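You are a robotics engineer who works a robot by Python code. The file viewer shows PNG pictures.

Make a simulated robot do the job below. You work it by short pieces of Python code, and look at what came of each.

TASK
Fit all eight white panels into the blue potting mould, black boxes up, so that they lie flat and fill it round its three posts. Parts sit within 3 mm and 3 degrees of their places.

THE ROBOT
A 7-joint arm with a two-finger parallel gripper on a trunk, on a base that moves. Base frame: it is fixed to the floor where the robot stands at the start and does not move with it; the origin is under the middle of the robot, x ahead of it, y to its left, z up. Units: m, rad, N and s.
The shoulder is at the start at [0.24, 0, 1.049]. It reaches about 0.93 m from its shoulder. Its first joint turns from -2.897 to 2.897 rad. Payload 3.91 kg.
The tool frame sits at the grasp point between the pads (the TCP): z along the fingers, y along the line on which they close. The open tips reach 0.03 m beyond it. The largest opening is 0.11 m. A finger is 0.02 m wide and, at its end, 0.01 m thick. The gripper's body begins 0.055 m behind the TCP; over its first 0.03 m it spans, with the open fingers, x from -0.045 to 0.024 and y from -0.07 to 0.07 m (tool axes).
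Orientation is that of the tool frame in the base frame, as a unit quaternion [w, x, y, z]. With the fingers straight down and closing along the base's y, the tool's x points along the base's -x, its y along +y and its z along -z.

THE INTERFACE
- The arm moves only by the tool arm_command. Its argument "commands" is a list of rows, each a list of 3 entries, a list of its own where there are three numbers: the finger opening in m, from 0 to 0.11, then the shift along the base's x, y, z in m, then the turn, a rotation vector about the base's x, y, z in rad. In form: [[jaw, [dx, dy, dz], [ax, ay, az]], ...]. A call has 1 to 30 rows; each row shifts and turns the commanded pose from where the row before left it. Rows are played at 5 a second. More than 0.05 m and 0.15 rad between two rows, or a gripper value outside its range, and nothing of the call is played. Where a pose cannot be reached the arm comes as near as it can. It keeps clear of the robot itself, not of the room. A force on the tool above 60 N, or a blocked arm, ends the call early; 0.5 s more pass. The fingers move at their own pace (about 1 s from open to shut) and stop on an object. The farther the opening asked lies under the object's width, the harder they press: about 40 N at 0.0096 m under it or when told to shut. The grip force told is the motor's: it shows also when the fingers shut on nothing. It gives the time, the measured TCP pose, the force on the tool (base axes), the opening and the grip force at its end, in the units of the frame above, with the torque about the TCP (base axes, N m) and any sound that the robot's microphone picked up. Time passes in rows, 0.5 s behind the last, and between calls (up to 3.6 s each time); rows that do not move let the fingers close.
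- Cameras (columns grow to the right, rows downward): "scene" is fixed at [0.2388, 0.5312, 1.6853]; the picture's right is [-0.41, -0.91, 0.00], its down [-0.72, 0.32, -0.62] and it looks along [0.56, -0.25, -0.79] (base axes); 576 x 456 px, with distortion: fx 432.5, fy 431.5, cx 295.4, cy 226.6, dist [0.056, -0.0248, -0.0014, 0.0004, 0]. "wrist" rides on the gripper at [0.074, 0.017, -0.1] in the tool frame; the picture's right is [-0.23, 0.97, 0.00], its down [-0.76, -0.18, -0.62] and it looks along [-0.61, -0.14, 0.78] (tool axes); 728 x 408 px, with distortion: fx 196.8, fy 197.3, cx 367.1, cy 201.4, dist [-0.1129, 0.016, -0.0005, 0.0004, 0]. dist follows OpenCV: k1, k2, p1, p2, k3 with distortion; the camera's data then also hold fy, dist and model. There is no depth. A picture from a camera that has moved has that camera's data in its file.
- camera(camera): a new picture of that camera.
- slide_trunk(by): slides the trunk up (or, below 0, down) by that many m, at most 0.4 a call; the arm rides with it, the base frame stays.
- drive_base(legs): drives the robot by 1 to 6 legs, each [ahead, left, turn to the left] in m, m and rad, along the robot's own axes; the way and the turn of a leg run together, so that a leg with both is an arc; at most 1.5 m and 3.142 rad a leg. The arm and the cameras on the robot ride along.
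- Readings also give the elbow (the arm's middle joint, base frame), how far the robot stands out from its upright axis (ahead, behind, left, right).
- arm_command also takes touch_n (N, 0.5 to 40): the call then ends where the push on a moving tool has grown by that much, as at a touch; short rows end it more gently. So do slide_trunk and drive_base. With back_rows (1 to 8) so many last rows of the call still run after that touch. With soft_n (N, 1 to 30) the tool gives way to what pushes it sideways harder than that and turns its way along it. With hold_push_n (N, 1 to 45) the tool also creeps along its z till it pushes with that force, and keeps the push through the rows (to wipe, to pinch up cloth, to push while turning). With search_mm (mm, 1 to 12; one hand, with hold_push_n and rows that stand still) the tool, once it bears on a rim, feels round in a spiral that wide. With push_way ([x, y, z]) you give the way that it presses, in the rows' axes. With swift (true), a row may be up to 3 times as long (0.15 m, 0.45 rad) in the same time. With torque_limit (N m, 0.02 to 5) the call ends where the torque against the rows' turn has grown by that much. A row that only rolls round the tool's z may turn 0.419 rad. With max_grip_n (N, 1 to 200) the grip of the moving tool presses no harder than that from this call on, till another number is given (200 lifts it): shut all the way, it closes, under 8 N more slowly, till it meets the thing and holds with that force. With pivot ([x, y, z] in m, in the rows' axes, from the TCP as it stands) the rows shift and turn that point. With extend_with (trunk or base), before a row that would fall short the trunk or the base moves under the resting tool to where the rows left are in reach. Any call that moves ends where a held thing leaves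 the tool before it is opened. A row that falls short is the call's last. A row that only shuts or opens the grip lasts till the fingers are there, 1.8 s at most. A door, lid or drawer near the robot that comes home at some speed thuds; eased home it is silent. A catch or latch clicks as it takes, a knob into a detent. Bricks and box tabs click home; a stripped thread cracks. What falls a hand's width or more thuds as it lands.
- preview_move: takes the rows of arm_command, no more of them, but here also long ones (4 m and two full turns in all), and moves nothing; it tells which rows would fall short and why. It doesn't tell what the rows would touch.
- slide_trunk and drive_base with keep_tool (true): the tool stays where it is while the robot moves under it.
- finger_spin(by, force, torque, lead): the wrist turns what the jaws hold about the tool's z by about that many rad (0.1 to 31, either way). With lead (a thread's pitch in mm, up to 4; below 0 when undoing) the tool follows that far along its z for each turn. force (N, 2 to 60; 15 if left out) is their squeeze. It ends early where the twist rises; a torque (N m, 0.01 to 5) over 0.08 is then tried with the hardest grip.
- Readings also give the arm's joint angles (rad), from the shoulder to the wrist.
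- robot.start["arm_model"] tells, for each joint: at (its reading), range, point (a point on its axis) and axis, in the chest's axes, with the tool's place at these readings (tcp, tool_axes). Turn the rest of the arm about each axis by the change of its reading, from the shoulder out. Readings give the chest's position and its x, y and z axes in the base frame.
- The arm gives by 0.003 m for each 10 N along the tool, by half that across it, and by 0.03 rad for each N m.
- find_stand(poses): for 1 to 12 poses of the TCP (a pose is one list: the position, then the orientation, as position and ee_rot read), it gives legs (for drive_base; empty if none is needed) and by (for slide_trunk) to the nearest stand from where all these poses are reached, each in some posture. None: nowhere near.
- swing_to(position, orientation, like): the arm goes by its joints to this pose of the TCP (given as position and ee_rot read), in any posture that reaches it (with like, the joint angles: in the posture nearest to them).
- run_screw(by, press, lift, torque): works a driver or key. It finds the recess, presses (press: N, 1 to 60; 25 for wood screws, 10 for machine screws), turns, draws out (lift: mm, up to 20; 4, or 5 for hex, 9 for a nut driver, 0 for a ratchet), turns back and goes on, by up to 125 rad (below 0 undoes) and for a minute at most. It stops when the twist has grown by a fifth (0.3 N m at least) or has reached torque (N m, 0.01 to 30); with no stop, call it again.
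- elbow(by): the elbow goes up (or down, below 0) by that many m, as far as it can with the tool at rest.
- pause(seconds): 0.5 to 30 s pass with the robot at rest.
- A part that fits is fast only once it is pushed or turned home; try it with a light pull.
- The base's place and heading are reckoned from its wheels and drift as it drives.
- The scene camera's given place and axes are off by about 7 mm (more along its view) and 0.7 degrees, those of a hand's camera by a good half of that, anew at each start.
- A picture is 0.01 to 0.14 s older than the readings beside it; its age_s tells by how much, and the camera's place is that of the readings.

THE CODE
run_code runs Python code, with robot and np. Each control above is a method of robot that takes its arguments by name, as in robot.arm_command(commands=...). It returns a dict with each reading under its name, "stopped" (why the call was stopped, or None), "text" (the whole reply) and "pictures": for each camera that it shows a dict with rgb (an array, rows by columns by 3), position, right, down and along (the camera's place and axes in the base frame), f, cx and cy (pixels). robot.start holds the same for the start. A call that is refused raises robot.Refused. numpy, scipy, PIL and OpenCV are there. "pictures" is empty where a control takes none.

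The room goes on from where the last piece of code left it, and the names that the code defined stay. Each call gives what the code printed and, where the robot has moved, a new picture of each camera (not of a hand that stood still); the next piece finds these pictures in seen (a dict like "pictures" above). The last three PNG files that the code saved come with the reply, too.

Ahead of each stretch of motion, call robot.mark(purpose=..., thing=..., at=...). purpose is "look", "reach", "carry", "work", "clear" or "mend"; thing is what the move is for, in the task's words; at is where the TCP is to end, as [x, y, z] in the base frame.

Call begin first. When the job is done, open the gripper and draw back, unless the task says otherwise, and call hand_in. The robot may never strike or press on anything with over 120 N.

Request:
begin()

```text
The code runs in /workdir/runs/start0.
clock: 0.0
position: [0.6555, -0.1183, 1.113]
ee_rot: [0.0, 0.0, 1.0, -0.001]
force: [0.9, 0.0, -1.0]
ft_torque: [0.01, -0.03, 0.03]
finger_gap: 0.1102
grasp_force: 0.1
joint angles: [1.19, 1.817, -1.049, 1.773, 1.951, -2.011, 0.737]
elbow: [0.3997, -0.3087, 1.1554]
trunk travel left (down, up): [-0.564, 0.118]
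robot x, y, heading: [-0.001, 0.0029, -0.004]
stands out: [0.708, 0.34, 0.34, 0.375]
chest position: [0.1404, 0.0, 1.0487]
chest axes: [[1.0, 0.0, 0.0], [0.0, 1.0, 0.0], [0.0, 0.0, 1.0]]
at 0 s; pictures: scene, wrist
```

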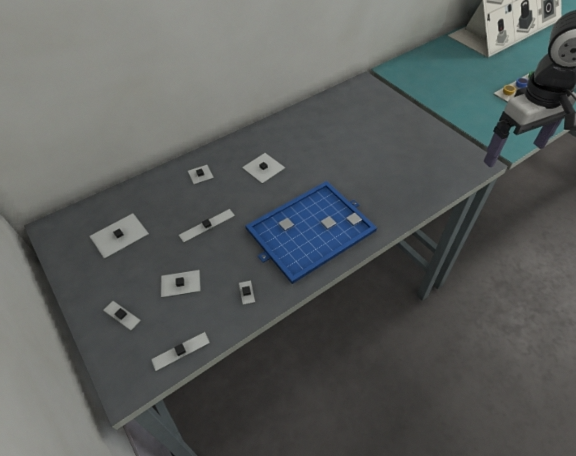

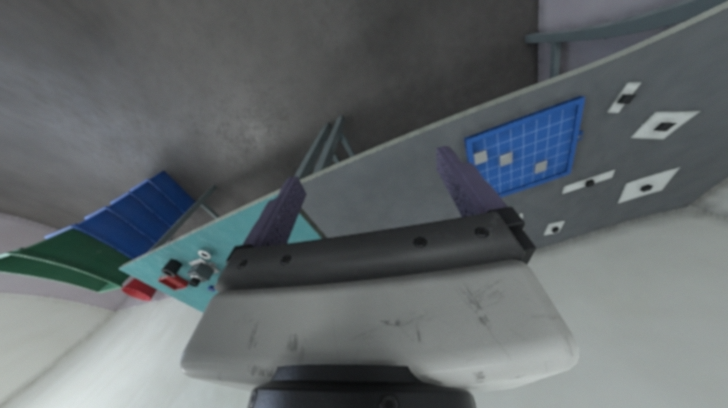

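```python
import cv2, os
from PIL import Image
s=robot.start
for k,v in s.items():
    if k!='pictures': print(k, v)
for c,p in s['pictures'].items():
    print(c,{k:(v if k!='rgb' else v.shape) for k,v in p.items()})
sc=s['pictures']['scene']['rgb']
Image.fromarray(sc).crop((70,140,400,390)).resize((1320,1000),Image.BICUBIC).save('a.png')
Image.fromarray(sc).crop((235,170,390,290)).resize((1395,1080),Image.BICUBIC).save('b.png')
print(os.listdir('.'))
```

```text
stopped None
text clock: 0.0
position: [0.6555, -0.1183, 1.113]
ee_rot: [0.0, 0.0, 1.0, -0.001]
force: [0.9, 0.0, -1.0]
ft_torque: [0.01, -0.03, 0.03]
finger_gap: 0.1102
grasp_force: 0.1
joint angles: [1.19, 1.817, -1.049, 1.773, 1.951, -2.011, 0.737]
elbow: [0.3997, -0.3087, 1.1554]
trunk travel left (down, up): [-0.564, 0.118]
robot x, y, heading: [-0.001, 0.0029, -0.004]
stands out: [0.708, 0.34, 0.34, 0.375]
chest position: [0.1404, 0.0, 1.0487]
chest axes: [[1.0, 0.0, 0.0], [0.0, 1.0, 0.0], [0.0, 0.0, 1.0]]
clock 0.0
position [0.6555, -0.1183, 1.113]
ee_rot [0.0, 0.0, 1.0, -0.001]
force [0.9, 0.0, -1.0]
ft_torque [0.01, -0.03, 0.03]
finger_gap 0.1102
grasp_force 0.1
joint angles [1.19, 1.817, -1.049, 1.773, 1.951, -2.011, 0.737]
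elbow [0.3997, -0.3087, 1.1554]
trunk travel left (down, up) [-0.564, 0.118]
robot x, y, heading [-0.001, 0.0029, -0.004]
stands out [0.708, 0.34, 0.34, 0.375]
chest position [0.1404, 0.0, 1.0487]
chest axes [[1.0, 0.0, 0.0], [0.0, 1.0, 0.0], [0.0, 0.0, 1.0]]
arm_model {'at': [1.18944, 1.81636, -1.04807, 1.77343, 1.95058, -2.0101, 0.73583], 'range': [[-2.86234, 2.86234], [-1.15192, 2.16421], [-2.56563, 2.56563], [0.03491, 2.56563], [-2.86234, 2.86234], [-2.00713, 2.00713], [-3.00197, 3.00197]], 'point': [[0.1, 0.0, 0.1], [0.1, 0.0, 0.0], [0.139, -0.0972, 0.0263], [0.2567, -0.3088, 0.1046], [0.3519, -0.2668, 0.1654], [0.5161, -0.1181, 0.2696], [0.5161, -0.1181, 0.1996]], 'axis': [[0.0, 0.0, -1.0], [-0.9282, -0.3721, 0.0], [0.3609, -0.9003, 0.2431], [-0.5417, 0.0098, 0.8405], [0.6709, 0.6074, 0.4254], [0.6711, -0.7413, 0.0001], [0.0002, 0.0, -1.0]], 'slides': [False, False, False, False, False, False, False], 'tcp': [0.5161, -0.1181, 0.0646], 'tool_axes': [[-1.0, 0.0, -0.0002], [0.0, 1.0, 0.0], [0.0002, 0.0, -1.0]]}
scene {'position': array([0.2388, 0.5312, 1.6853]), 'right': array([-0.4054, -0.9141,  0.    ]), 'down': array([-0.7202,  0.3194, -0.6159]), 'along': array([ 0.563 , -0.2497, -0.7878]), 'f': 432.5, 'cx': 295.4, 'cy': 226.6, 'fy': 431.5, 'dist': array([ 0.056 , -0.0248, -0.0014,  0.0004,  0.    ]), 'model': 'radial', 'age_s': 0.023, 'rgb': (456, 576, 3)}
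wrist {'position': array([ 0.5824, -0.1015,  1.2146]), 'right': array([0.2258, 0.9741, 0.0016]), 'down': array([ 0.7618, -0.1775,  0.623 ]), 'along': array([ 0.6071, -0.1395, -0.7823]), 'f': 196.8, 'cx': 367.1, 'cy': 201.4, 'fy': 197.3, 'dist': array([-0.1129,  0.016 , -0.0005,  0.0004,  0.    ]), 'model': 'radial', 'age_s': 0.049, 'rgb': (408, 728, 3)}
['now.json', '.link', '.new', 'a.png', '.mark', '.shown', 'printed.txt', 'pics', 'b.png']
at 0 s; pictures: a.png, b.png
```

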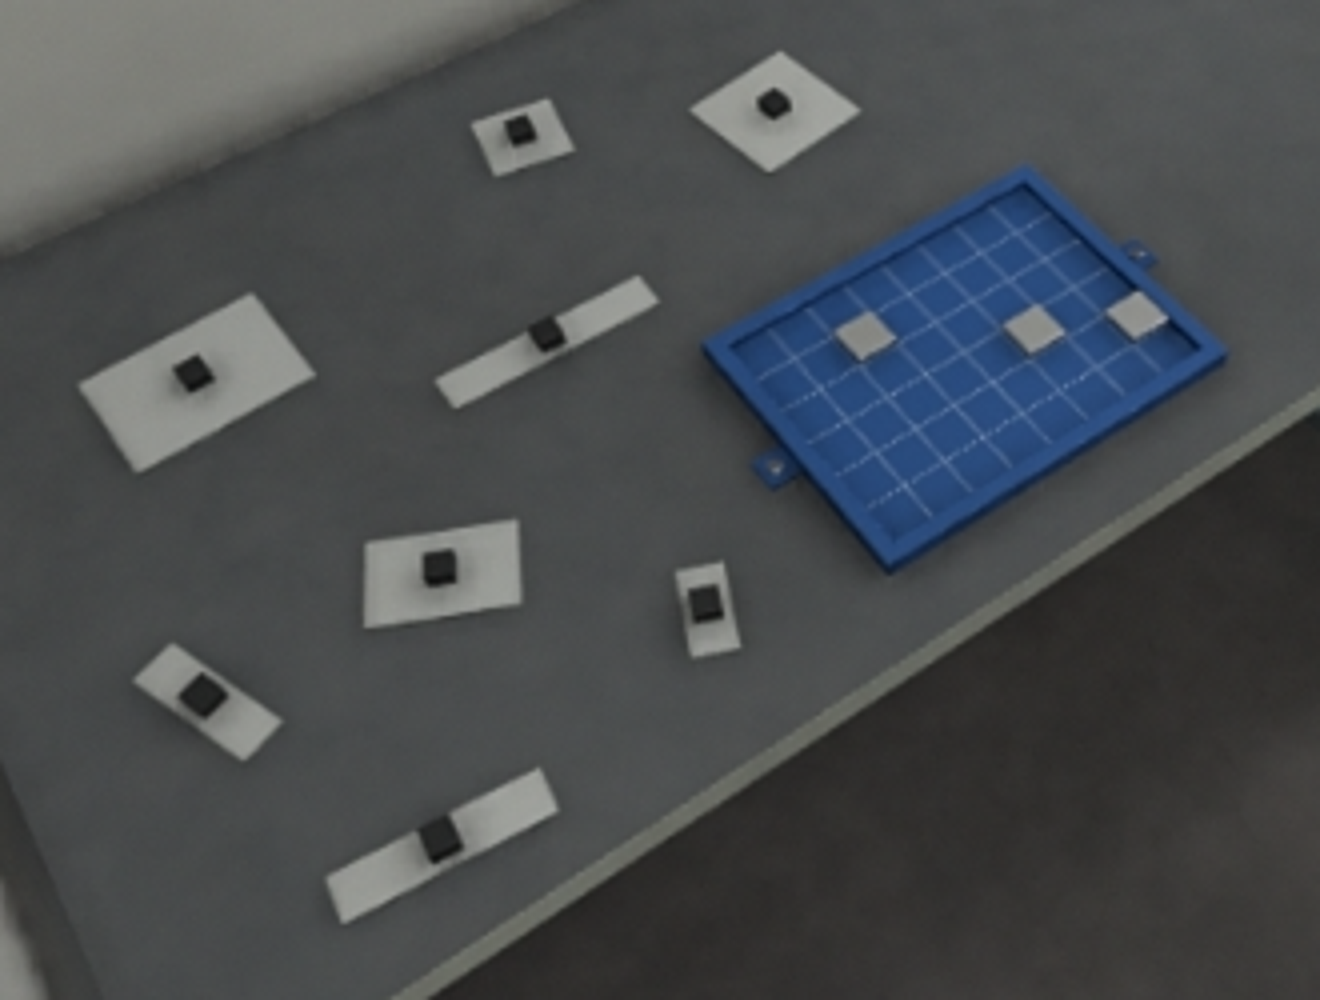

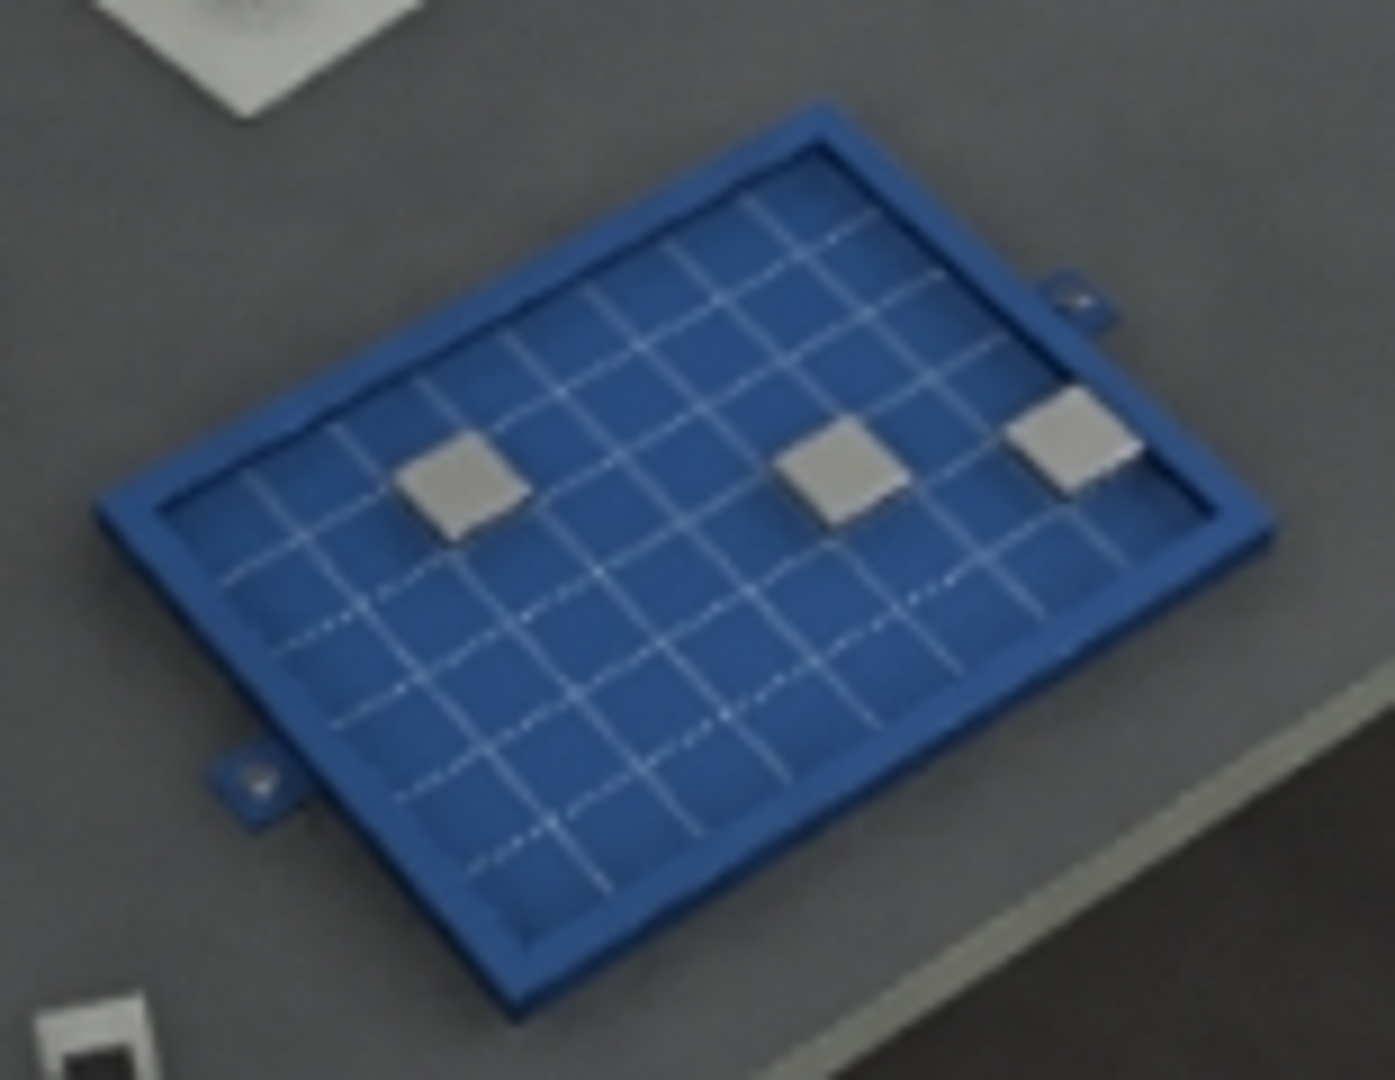

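```python
def grab(cam,n=6):
    ims=[];p=None
    for i in range(n):
        r=robot.camera(camera=cam); p=r['pictures'][cam]; ims.append(p['rgb'].astype(np.float32))
    p=dict(p); p['img']=np.mean(ims,0); p['sd']=np.std(ims,0).mean()
    p['r']={k:v for k,v in r.items() if k not in('pictures','text')}
    return p
S0=grab('scene',10); W0=grab('wrist',10)
print(S0['sd'],W0['sd'],W0['r'])
def K(p): return np.array([[p['f'],0,p['cx']],[0,p['fy'],p['cy']],[0,0,1.]])
def Rc(p): 
    R=np.array([p['right'],p['down'],p['along']]).T
    u,_,vt=np.linalg.svd(R); return u@vt
def undist(p,uv):
    uv=np.asarray(uv,float).reshape(-1,1,2)
    return cv2.undistortPointsIter(uv,K(p),np.array(p['dist']),None,None,(cv2.TERM_CRITERIA_COUNT|cv2.TERM_CRITERIA_EPS,200,1e-10)).reshape(-1,2)
def rays(p,uv):
    n=undist(p,uv); d=np.c_[n,np.ones(len(n))]@Rc(p).T
    return d/np.linalg.norm(d,axis=1)[:,None]
def onz(p,uv,z):
    d=rays(p,uv); o=np.array(p['position']); return o+d*((z-o[2])/d[:,2])[:,None]
def proj(p,X):
    X=np.asarray(X,float).reshape(-1,3); c=(X-np.array(p['position']))@Rc(p)
    x=c[:,0]/c[:,2];y=c[:,1]/c[:,2];k1,k2,p1,p2,k3=p['dist'];r2=x*x+y*y
    f=1+k1*r2+k2*r2*r2+k3*r2**3
    xd=x*f+2*p1*x*y+p2*(r2+2*x*x); yd=y*f+p1*(r2+2*y*y)+2*p2*x*y
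    return np.c_[xd*p['f']+p['cx'],yd*p['fy']+p['cy']]
def crop(p,box,sc,name):
    im=p['img'] if 'img' in p else p['rgb']
    x0,y0,x1,y1=box
    c=cv2.resize(im[y0:y1,x0:x1].astype(np.float32),None,fx=sc,fy=sc,interpolation=cv2.INTER_CUBIC)
    Image.fromarray(np.clip(c,0,255).astype(np.uint8)).save(name)
crop(W0,(450,60,728,260),5,'a.png')
crop(S0,(235,170,390,290),9,'b.png')
```

```text
0.70676714 5.081202 {'stopped': None, 'taken': ''}
at 0 s; pictures: a.png, b.png
```

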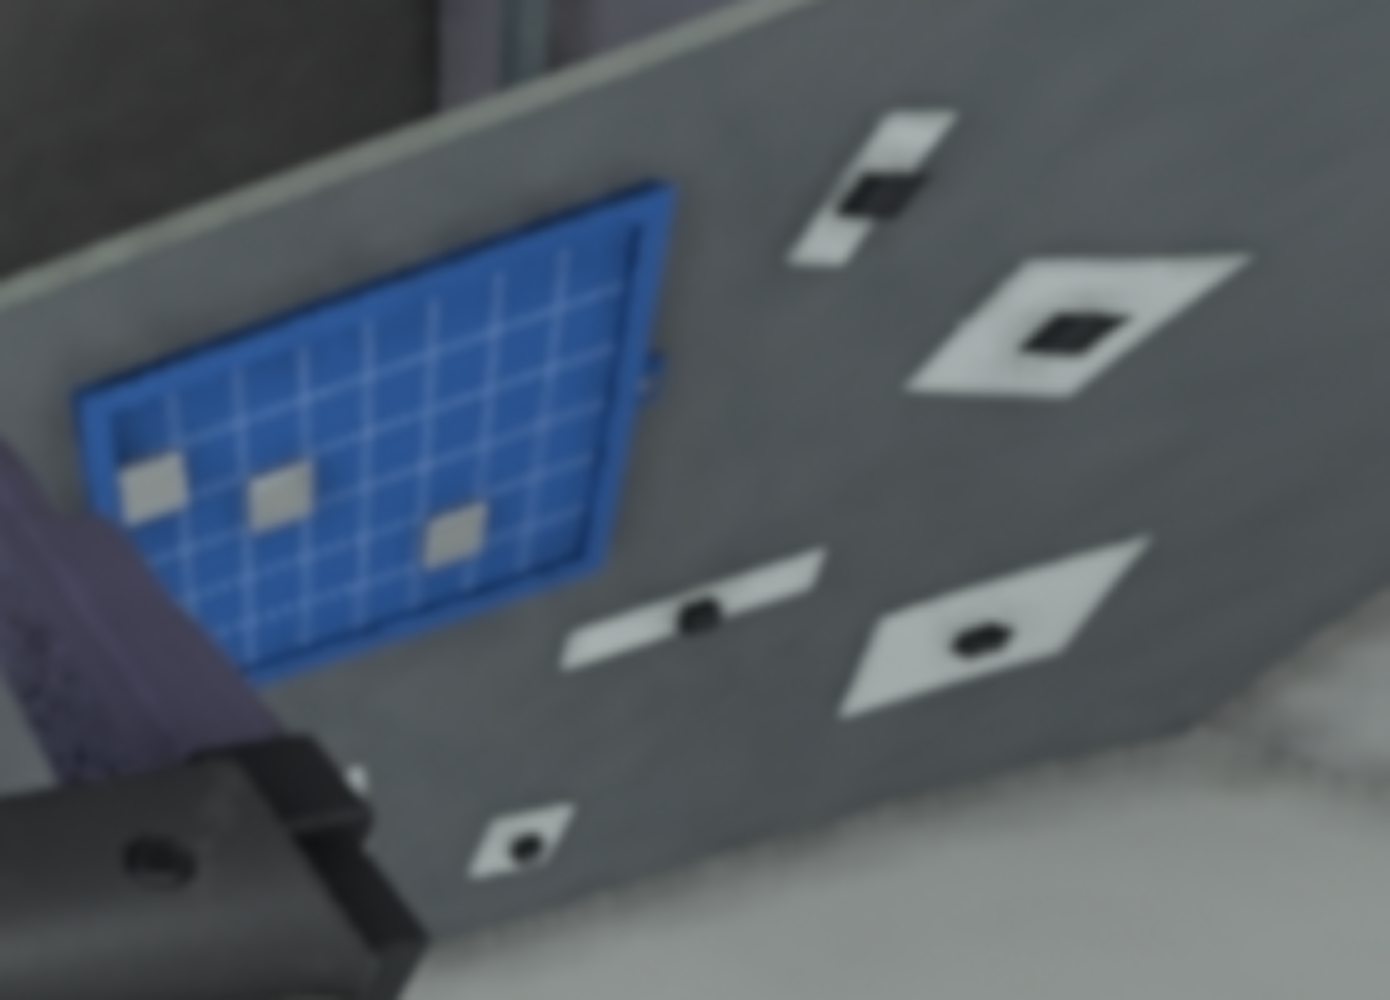

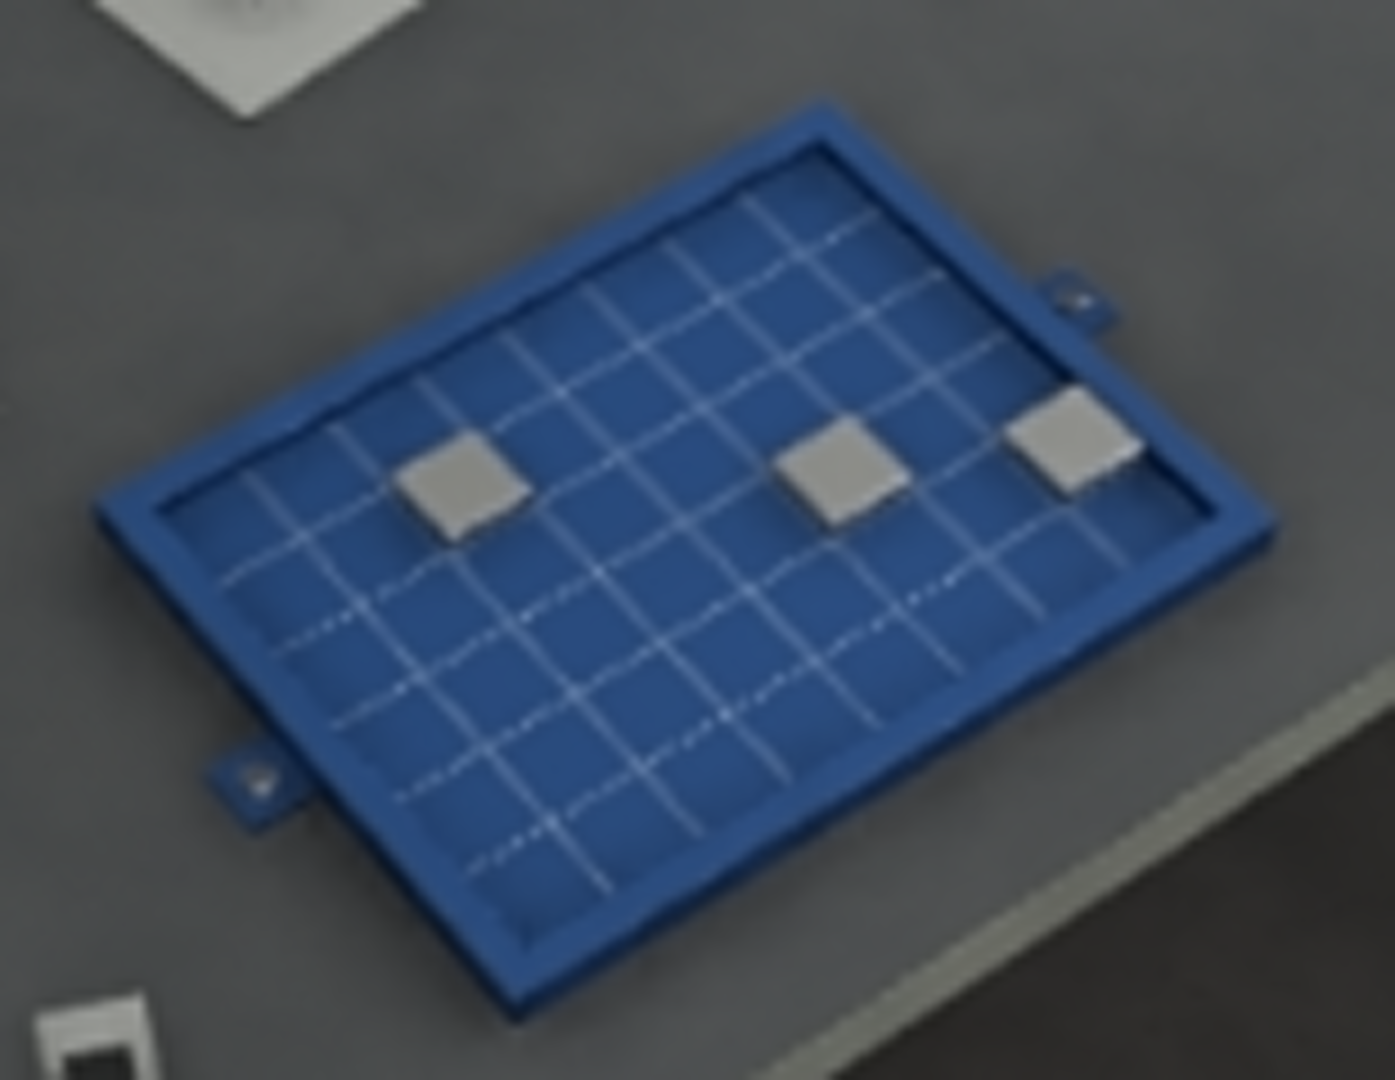

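```python
def c2p(xy,box,sc): 
    xy=np.array(xy,float); return (xy+0.5)/sc-0.5+np.array(box[:2])
def tri(obs):
    A=np.zeros((3,3));b=np.zeros(3);L=[]
    for p,uv in obs:
        d=rays(p,[uv])[0];o=np.array(p['position']);M=np.eye(3)-np.outer(d,d);A+=M;b+=M@o;L.append((M,o))
    X=np.linalg.solve(A,b); return X,[np.linalg.norm(M@(X-o)) for M,o in L]
sb=(235,170);wb=(450,60)
pairs=[((463,485),(455,535)),((842,471),(280,496)),((1074,440),(153,489)),((517,995),(676,190)),((96,503),(603,570)),((1280,520),(78,404))]
for a,b in pairs: print(tri([(S0,c2p(a,sb,9)),(W0,c2p(b,wb,5))]))
sb2=(70,140)
pairs=[((365,543),(1075,397)),((365,628),(1255,255)),((522,603),(1027,260)),((519,519),(903,390)),((137,472),(1152,536)),((316,374),(880,619)),((252,293),(838,718))]
for a,b in pairs: print(tri([(S0,c2p(a,sb2,4)),(W0,c2p(b,wb,5))]))
```

```text
(array([0.88252946, 0.27263637, 0.81374703]), [np.float64(0.001322932621443776), np.float64(0.0013229326214436276)])
(array([0.84173945, 0.17185084, 0.81470266]), [np.float64(0.0006879283837653912), np.float64(0.0006879283837653372)])
(array([0.8235881 , 0.10696249, 0.81732463]), [np.float64(0.00105720611016744), np.float64(0.0010572061101673097)])
(array([0.72341783, 0.32699253, 0.81529192]), [np.float64(0.003960262862854587), np.float64(0.0039602628628542)])
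(array([0.92106914, 0.37043626, 0.81342506]), [np.float64(0.00288117330613979), np.float64(0.00288117330613993)])
(array([0.77415785, 0.06864134, 0.81843398]), [np.float64(0.001483511521018014), np.float64(0.0014835115210181328)])
(array([0.87106463, 0.60266261, 0.80248476]), [np.float64(0.005481970344126193), np.float64(0.005481970344125996)])
(array([0.81436205, 0.61593002, 0.80147581]), [np.float64(0.0048172342129756), np.float64(0.004817234212975438)])
(array([0.79311674, 0.5295492 , 0.80063331]), [np.float64(0.003991152024805849), np.float64(0.003991152024805706)])
(array([0.84997796, 0.51488027, 0.80069943]), [np.float64(0.004205708294606268), np.float64(0.00420570829460638)])
(array([0.97783512, 0.71667467, 0.80114412]), [np.float64(0.004870307258975131), np.float64(0.00487030725897509)])
(array([1.00975194, 0.60176806, 0.79965809]), [np.float64(0.004277109288058303), np.float64(0.004277109288058081)])
(array([1.09420906, 0.6253673 , 0.79968755]), [np.float64(0.004326390859228644), np.float64(0.004326390859228534)])
at 0 s; pictures: none, as the robot has not moved
```

```python
def ortho(p,z,xr,yr,res,name=None):
    # picture: up = +x, left = +y
    xs=np.arange(xr[1],xr[0],-res); ys=np.arange(yr[1],yr[0],-res)
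    Y,X=np.meshgrid(ys,xs); P=np.c_[X.ravel(),Y.ravel(),np.full(X.size,z)]
    uv=proj(p,P).astype(np.float32)
    c=(P-np.array(p['position']))@Rc(p); bad=(c[:,2]<=0)|(np.hypot(c[:,0],c[:,1])>2.6*c[:,2]); uv[bad]=-10
    uv=uv.reshape(X.shape+(2,))
    im=(p['img'] if 'img' in p else p['rgb']).astype(np.float32)
    o=cv2.remap(im,uv[...,0],uv[...,1],cv2.INTER_CUBIC)
    if name: Image.fromarray(np.clip(o,0,255).astype(np.uint8)).save(name)
    return o,xs,ys
o,xs,ys=ortho(S0,0.802,(0.55,1.3),(-0.35,0.95),0.001,'a.png')
g=o.mean(2); m=((g>115)&(abs(o[...,2]-o[...,0])<30)).astype(np.uint8)
cs,_=cv2.findContours(m,cv2.RETR_EXTERNAL,cv2.CHAIN_APPROX_NONE)
for c in cs:
    if 400<cv2.contourArea(c)<20000:
        pts=np.c_[xs[c[:,0,1]],ys[c[:,0,0]]].astype(np.float32)*1000
        print(np.round(np.hstack(cv2.minAreaRect(pts)),1))
```

```text
[661.5 636.9  28.   57.8   6.3]
[668.5 575.   28.4  55.    6.5]
[740.5 432.7  27.9  57.9  79.9]
[ 779.  -206.2    8.7   82.    13.1]
[798.9 704.9  87.7  27.7  32.4]
[833.3  99.5  29.9  29.   12.5]
[826.3 565.8  88.8  58.2  76.8]
[849.9 166.3  29.3  28.8  12.1]
[890.3 269.3  29.5  28.1  12.5]
[961.  497.3  28.3  69.4  12.1]
[977.7 419.   28.6  68.3  11.9]
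[1028.2  670.7   87.7  118.4   15.6]
[1108.6  247.2   89.2   89.8   20.6]
[1156.4  422.3   57.9   58.1    1.6]
at 0 s; pictures: a.png
```

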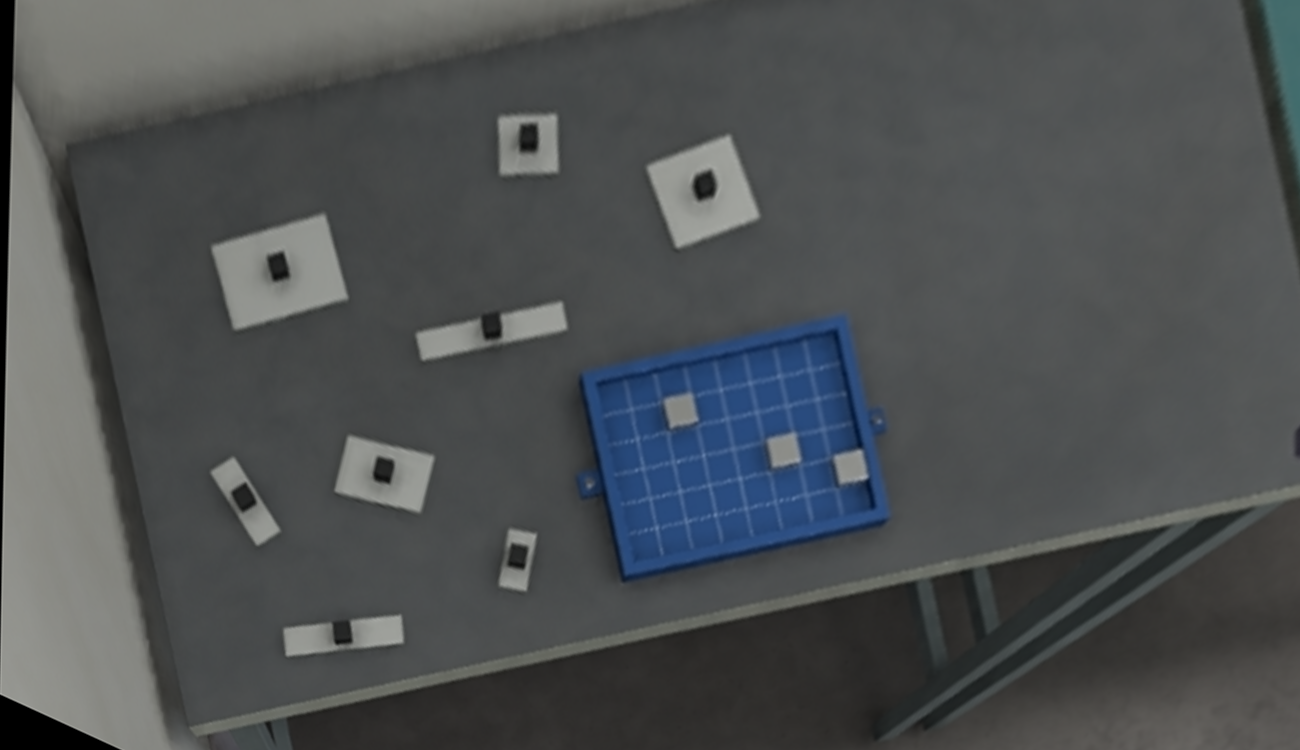

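```python
o,xs,ys=ortho(S0,0.804,(0.70,1.0),(0.04,0.40),0.0003,'a.png')
# rows r: 0 = far; cols c: 0 = left (+y)
posts={(1,2),(3,5),(4,7)}
pieces={'1x2':(1,2),'1x3':(1,3),'1x4':(1,4),'1x5':(1,5),'2x2':(2,2),'2x3':(2,3),'3x3':(3,3),'3x4':(3,4)}
sols=[]
def rec(occ,left,pl):
    free=[(r,c) for r in range(6) for c in range(8) if (r,c) not in occ]
    if not free: sols.append(dict(pl)); return
    r,c=free[0]
    for n in left:
        for h,w in {pieces[n],pieces[n][::-1]}:
            cells={(r+i,c+j) for i in range(h) for j in range(w)}
            if r+h<=6 and c+w<=8 and not cells&occ:
                rec(occ|cells,[k for k in left if k!=n],pl+[(n,(r,c,h,w))])
rec(set(posts),list(pieces),[])
for so in sols:
    G=[[' # ']*8 for _ in range(6)]
    for n,(r,c,h,w) in so.items():
        for i in range(h):
            for j in range(w): G[r+i][c+j]=n
    print('\n'.join(' '.join(x) for x in G)); print(so)
crop(S0,(90,260,270,380),8,'b.png')
crop(S0,(456,0,576,180),6,'c.png')
```

```text
2x2 2x2 1x3 1x3 1x3 3x3 3x3 3x3
2x2 2x2  #  2x3 2x3 3x3 3x3 3x3
3x4 3x4 3x4 2x3 2x3 3x3 3x3 3x3
3x4 3x4 3x4 2x3 2x3  #  1x2 1x2
3x4 3x4 3x4 1x4 1x4 1x4 1x4  # 
3x4 3x4 3x4 1x5 1x5 1x5 1x5 1x5
{'2x2': (0, 0, 2, 2), '1x3': (0, 2, 1, 3), '3x3': (0, 5, 3, 3), '2x3': (1, 3, 3, 2), '3x4': (2, 0, 4, 3), '1x2': (3, 6, 1, 2), '1x4': (4, 3, 1, 4), '1x5': (5, 3, 1, 5)}
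at 0 s; pictures: a.png, b.png, c.png
```

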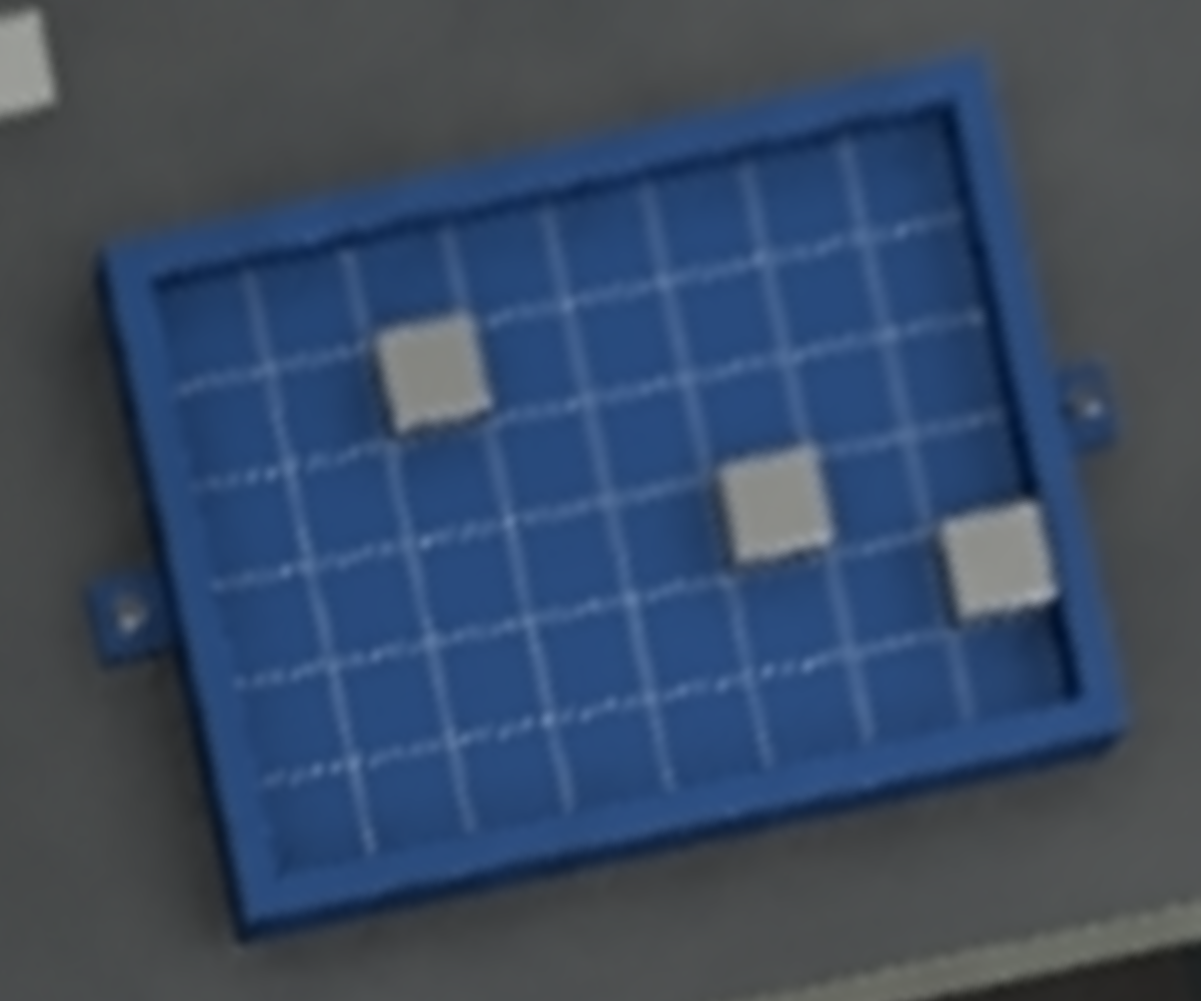

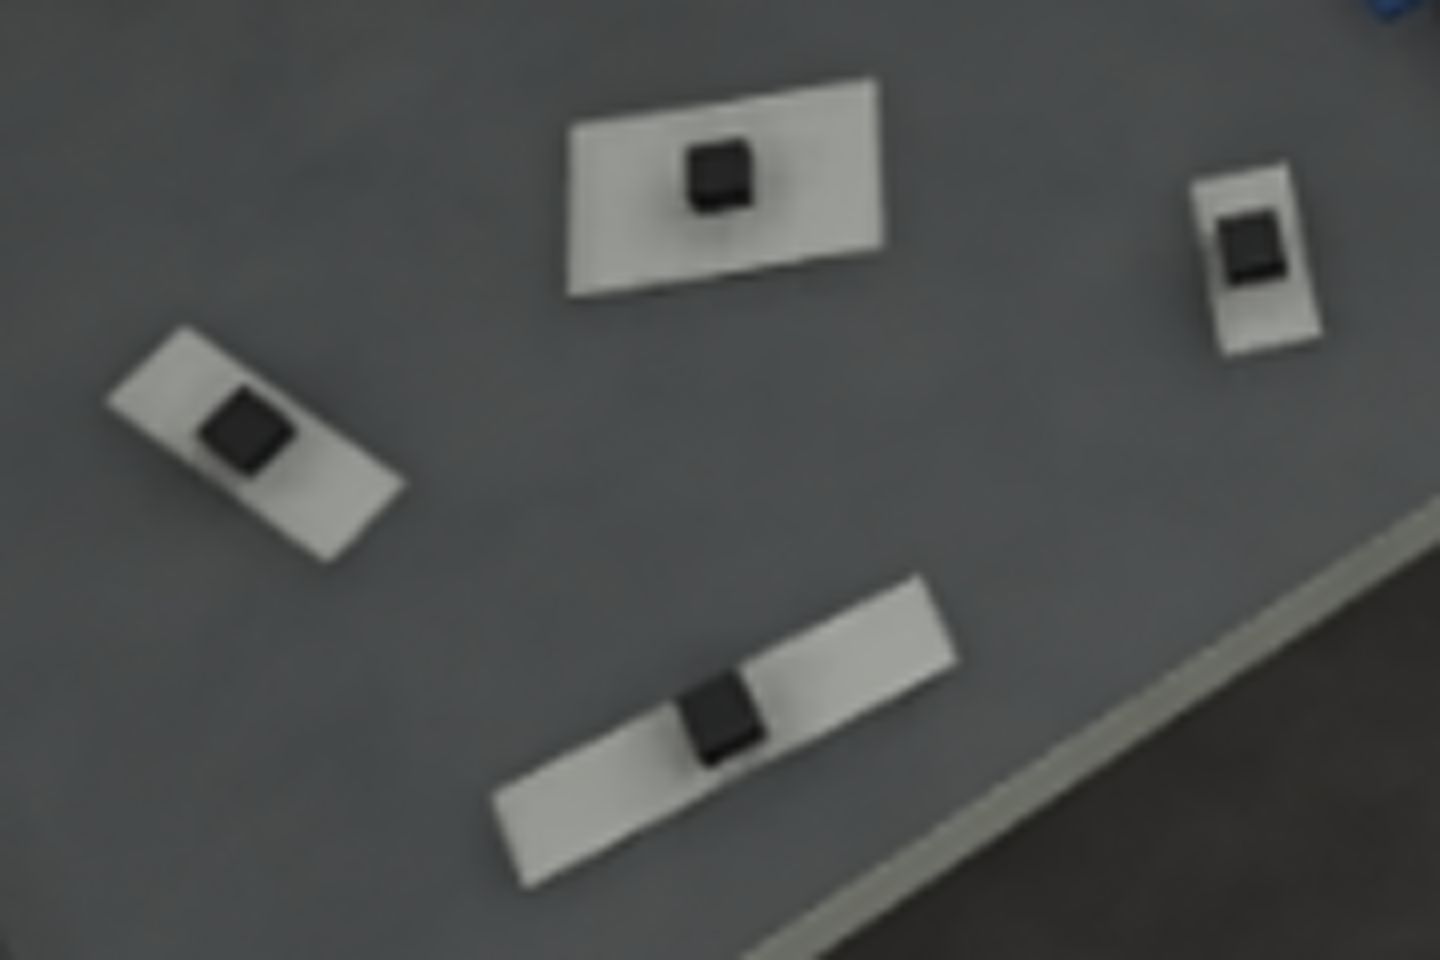

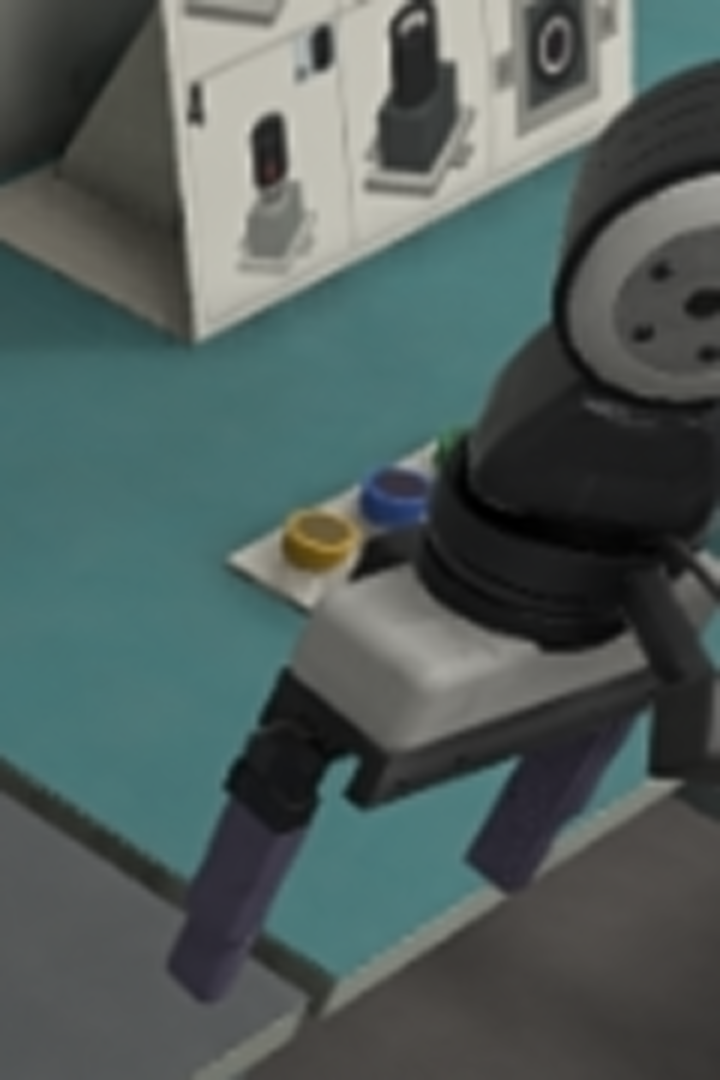

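```python
from scipy.spatial.transform import Rotation as Rot
from scipy.optimize import least_squares
R0=np.array([[-1,0,0],[0,1,0],[0,0,-1.]])
def Rz(a): c,s_=np.cos(a),np.sin(a); return np.array([[c,-s_,0],[s_,c,0],[0,0,1.]])
def Rtool(psi): return Rz(psi)@R0
def quat(R): q=Rot.from_matrix(R).as_quat(); return [float(q[3]),float(q[0]),float(q[1]),float(q[2])]
def q2R(q): return Rot.from_quat([q[1],q[2],q[3],q[0]]).as_matrix()
D=np.radians
th=D(12.3); Ut=Rz(th)
sol=sols[0]
mc=np.array([0.846,0.219,0])
def slot_local(n):
    r,c,h,w=sol[n]; return np.array([(3-(r+h/2))*0.03,(4-(c+w/2))*0.03,0])
pick0={'1x4':(0.665,0.606,6.4),'1x2':(0.7405,0.4327,79.9),'1x3':(0.799,0.705,-57.6),'2x3':(0.826,0.566,76.8),'1x5':(0.969,0.458,12),'3x4':(1.028,0.671,-74.4),'3x3':(1.109,0.247,20.6),'2x2':(1.156,0.422,1.6)}
poses=[[x,y,0.835]+quat(Rtool(D(a))) for x,y,a in pick0.values()]
for n in ['1x5','3x4','3x3','1x2']:
    p=mc+Ut@slot_local(n); poses.append([p[0],p[1],0.84]+quat(Rtool(th)))
r=robot.find_stand(poses=poses); print(r['text'])
# table corners, in table axes
for uv in [(25,226),(113,427),(506,168),(371,72)]:
    print(uv,np.round(onz(S0,[uv],0.799)[0]@Ut,3))
# wall foot in wrist picture
for uv in [(538,10),(537,70)]: print('wall foot',np.round(onz(W0,[uv],0.0)[0]@Ut,3))
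crop(S0,(0,130,230,456),4,'a.png')
crop(W0,(0,0,728,408),2,'b.png')
```

```text
legs: [[0.375, 0.225, 0.0], [0.0, 0.0, 0.262]]
by: -0.2
(25, 226) [1.315 0.616 0.799]
(113, 427) [0.72  0.621 0.799]
(506, 168) [ 0.721 -0.554  0.799]
(371, 72) [ 1.312 -0.573  0.799]
wall foot [0.692 0.648 0.   ]
wall foot [0.978 0.641 0.   ]
at 0 s; pictures: scene, wrist, a.png, b.png
```

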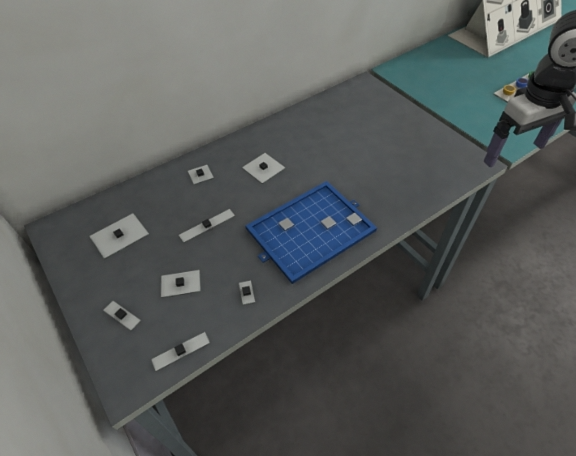

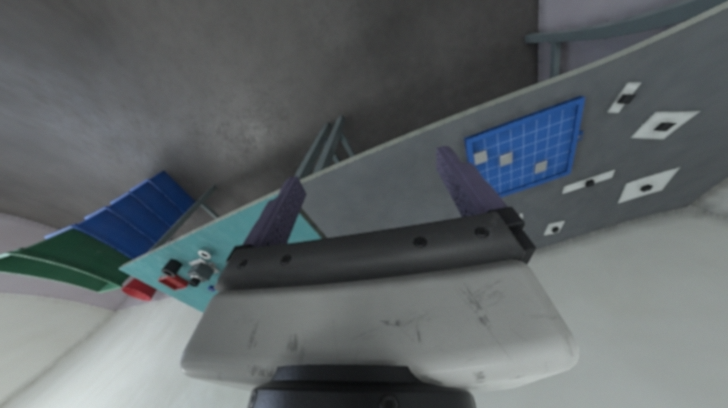

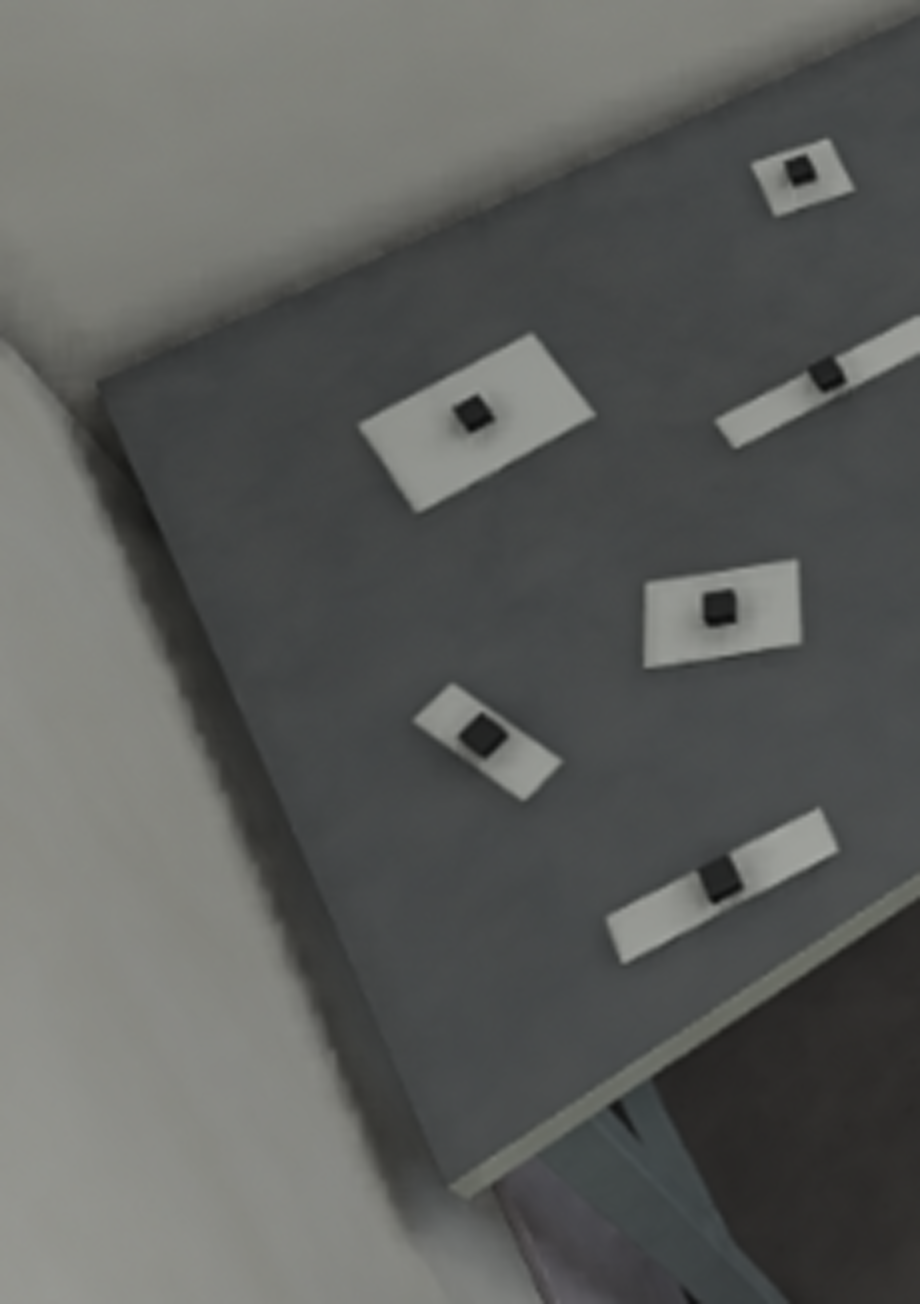

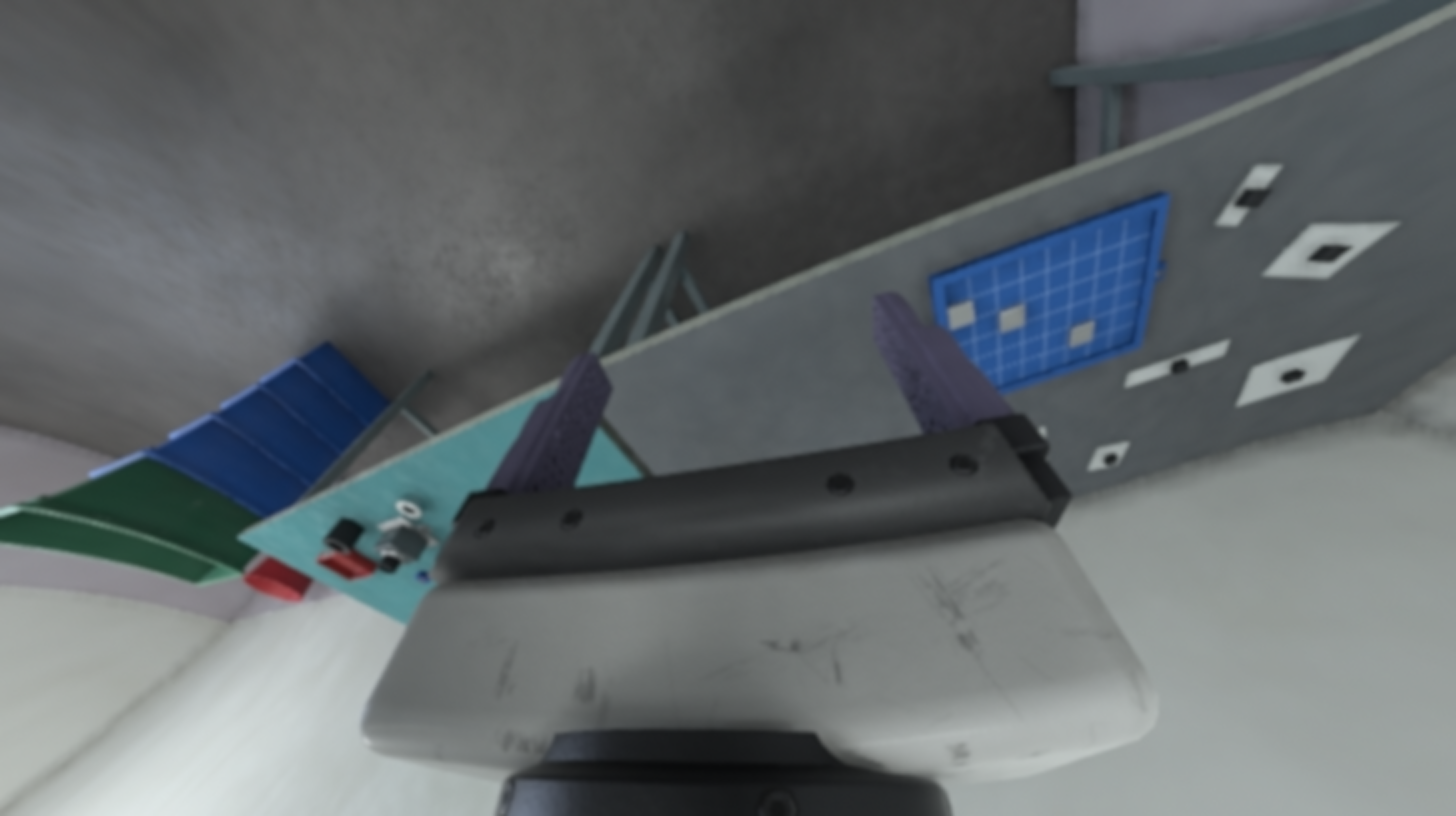

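```python
am=robot.start['arm_model']
A_at=np.array(am['at']);A_p=np.array(am['point']);A_a=np.array(am['axis']);A_a/=np.linalg.norm(A_a,axis=1)[:,None];A_r=np.array(am['range'])
def fk(q):
    R=np.eye(3);t=np.zeros(3);pts=[]
    for i in range(7):
        pts.append(R@A_p[i]+t)
        Ri=Rot.from_rotvec(A_a[i]*(q[i]-A_at[i])).as_matrix(); ti=A_p[i]-Ri@A_p[i]
        t=R@ti+t;R=R@Ri
    return R@np.array(am['tcp'])+t,R@np.array(am['tool_axes']).T,pts
def ik(p,R,q0,w=0.002):
    def f(q):
        a,b,_=fk(q); return np.r_[a-p,0.3*Rot.from_matrix(b@R.T).as_rotvec(),w*(q-q0)]
    r=least_squares(f,np.clip(q0,A_r[:,0]+.06,A_r[:,1]-.06),bounds=(A_r[:,0]+.05,A_r[:,1]-.05)); return r.x,np.linalg.norm(r.fun[:6])
def test(bu,bv,hd,cz):
    b=Ut@np.array([bu,bv,0]);Rb=Rz(hd);ch=b+Rb@np.array([0.14,0,0])+[0,0,cz]
    print('base',b)
    L=[(n,np.array([x,y,0.835]),D(a)) for n,(x,y,a) in pick0.items()]+[('1x3b',np.array([0.799,0.705,0.835]),D(122.4)),('3x4b',np.array([1.028,0.671,0.835]),D(105.6))]+[('s'+n,mc+Ut@slot_local(n)+[0,0,0.84],th) for n in sol]
    for n,p,a in L:
        q,e=ik(Rb.T@(p-ch),Rb.T@Rtool(a),A_at); el=Rb@fk(q)[2][3]+ch
        print(n,np.round(q,2),round(e,4),'elbow uvz',np.round(el@Ut,2))
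test(0.33,0.15,th,1.049)
test(0.33,0.15,th,1.13)
```

```text
base [0.29047048 0.21685686 0.        ]
1x4 [ 0.17  1.42 -1.53  2.28  1.48 -1.7   2.2 ] 0.0 elbow uvz [0.93 0.12 1.  ]
1x2 [ 0.82  1.45 -1.57  2.52  1.53 -1.68  0.51] 0.0143 elbow uvz [ 0.84 -0.09  1.01]
1x3 [ 0.07  1.42 -1.47  1.75  1.44 -1.7   2.88] 0.0 elbow uvz [0.93 0.16 1.  ]
2x3 [ 0.48  1.47 -1.54  2.09  1.5  -1.65  0.48] 0.0 elbow uvz [0.9  0.02 1.01]
1x5 [ 0.75  1.46 -1.51  1.87  1.48 -1.66  1.13] 0.0 elbow uvz [ 0.86 -0.07  1.01]
3x4 [ 0.1   1.48 -1.46  1.14  1.44 -1.63  2.54] 0.0 elbow uvz [0.93 0.15 1.02]
3x3 [ 0.98  1.49 -1.51  1.46  1.48 -1.63  0.33] 0.0 elbow uvz [ 0.8  -0.13  1.02]
2x2 [ 0.53  1.51 -1.49  1.11  1.48 -1.61  0.76] 0.0 elbow uvz [ 0.9  -0.    1.03]
1x3b [ 0.08  1.5  -1.53  1.75  1.51 -1.62 -0.25] 0.0 elbow uvz [0.93 0.16 1.02]
3x4b [ 0.11  1.52 -1.52  1.14  1.5  -1.6  -0.6 ] 0.0001 elbow uvz [0.93 0.15 1.03]
s2x2 [ 1.21  1.45 -1.53  2.28  1.51 -1.68  1.06] 0.0 elbow uvz [ 0.73 -0.17  1.01]
s1x3 [ 1.36  1.46 -1.52  2.19  1.5  -1.68  0.83] 0.0 elbow uvz [ 0.68 -0.19  1.01]
s3x3 [ 1.59  1.46 -1.52  2.17  1.5  -1.67  0.58] 0.0 elbow uvz [ 0.6  -0.21  1.01]
s2x3 [ 1.53  1.45 -1.53  2.36  1.51 -1.68  0.83] 0.0 elbow uvz [ 0.62 -0.21  1.01]
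s3x4 [ 1.41  1.44 -1.55  2.52  1.54 -1.69  1.11] 0.0102 elbow uvz [ 0.66 -0.2   1.  ]
s1x2 [ 1.78  1.45 -1.53  2.31  1.51 -1.68  0.53] 0.0 elbow uvz [ 0.53 -0.21  1.01]
s1x4 [ 1.76  1.45 -1.54  2.49  1.52 -1.68  0.73] 0.0 elbow uvz [ 0.54 -0.21  1.01]
s1x5 [ 1.87  1.45 -1.55  2.52  1.53 -1.69  0.64] 0.0076 elbow uvz [ 0.5  -0.2   1.01]
base [0.29047048 0.21685686 0.        ]
1x4 [ 0.22  1.15 -1.65  2.24  1.19 -1.77  2.1 ] 0.0 elbow uvz [0.9  0.11 0.98]
1x2 [ 0.86  1.38 -1.85  2.52  1.24 -1.57  0.5 ] 0.0024 elbow uvz [ 0.82 -0.1   1.05]
1x3 [ 0.08  1.2  -1.48  1.72  1.21 -1.71  2.82] 0.0 elbow uvz [0.91 0.16 1.  ]
2x3 [ 0.49  1.36 -1.69  2.05  1.33 -1.56  0.45] 0.0 elbow uvz [0.9  0.02 1.05]
1x5 [ 0.75  1.33 -1.62  1.84  1.33 -1.58  1.1 ] 0.0 elbow uvz [ 0.85 -0.06  1.04]
3x4 [ 0.09  1.35 -1.48  1.1   1.33 -1.55  2.51] 0.0 elbow uvz [0.92 0.15 1.05]
3x3 [ 0.97  1.39 -1.6   1.42  1.4  -1.52  0.31] 0.0 elbow uvz [ 0.8  -0.12  1.07]
2x2 [ 0.51  1.4  -1.55  1.07  1.41 -1.51  0.74] 0.0 elbow uvz [0.9  0.01 1.07]
1x3b [ 0.08  1.4  -1.65  1.72  1.39 -1.52 -0.27] 0.0 elbow uvz [0.93 0.16 1.07]
3x4b [ 0.09  1.42 -1.58  1.1   1.44 -1.49 -0.62] 0.0001 elbow uvz [0.93 0.15 1.07]
s2x2 [ 1.23  1.35 -1.72  2.25  1.3  -1.59  1.03] 0.0 elbow uvz [ 0.72 -0.17  1.05]
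s1x3 [ 1.37  1.38 -1.71  2.16  1.33 -1.56  0.81] 0.0 elbow uvz [ 0.68 -0.19  1.06]
s3x3 [ 1.59  1.41 -1.72  2.14  1.35 -1.53  0.57] 0.0 elbow uvz [ 0.6  -0.21  1.07]
s2x3 [ 1.54  1.4  -1.77  2.33  1.31 -1.55  0.81] 0.0 elbow uvz [ 0.61 -0.2   1.06]
s3x4 [ 1.45  1.37 -1.82  2.51  1.25 -1.59  1.09] 0.0 elbow uvz [ 0.65 -0.19  1.05]
s1x2 [ 1.78  1.44 -1.77  2.28  1.34 -1.51  0.52] 0.0 elbow uvz [ 0.53 -0.21  1.08]
s1x4 [ 1.76  1.44 -1.82  2.45  1.3  -1.51  0.72] 0.0 elbow uvz [ 0.54 -0.21  1.08]
s1x5 [ 1.88  1.47 -1.85  2.51  1.29 -1.48  0.65] 0.0 elbow uvz [ 0.49 -0.2   1.09]
at 0 s; pictures: none, as the robot has not moved
```

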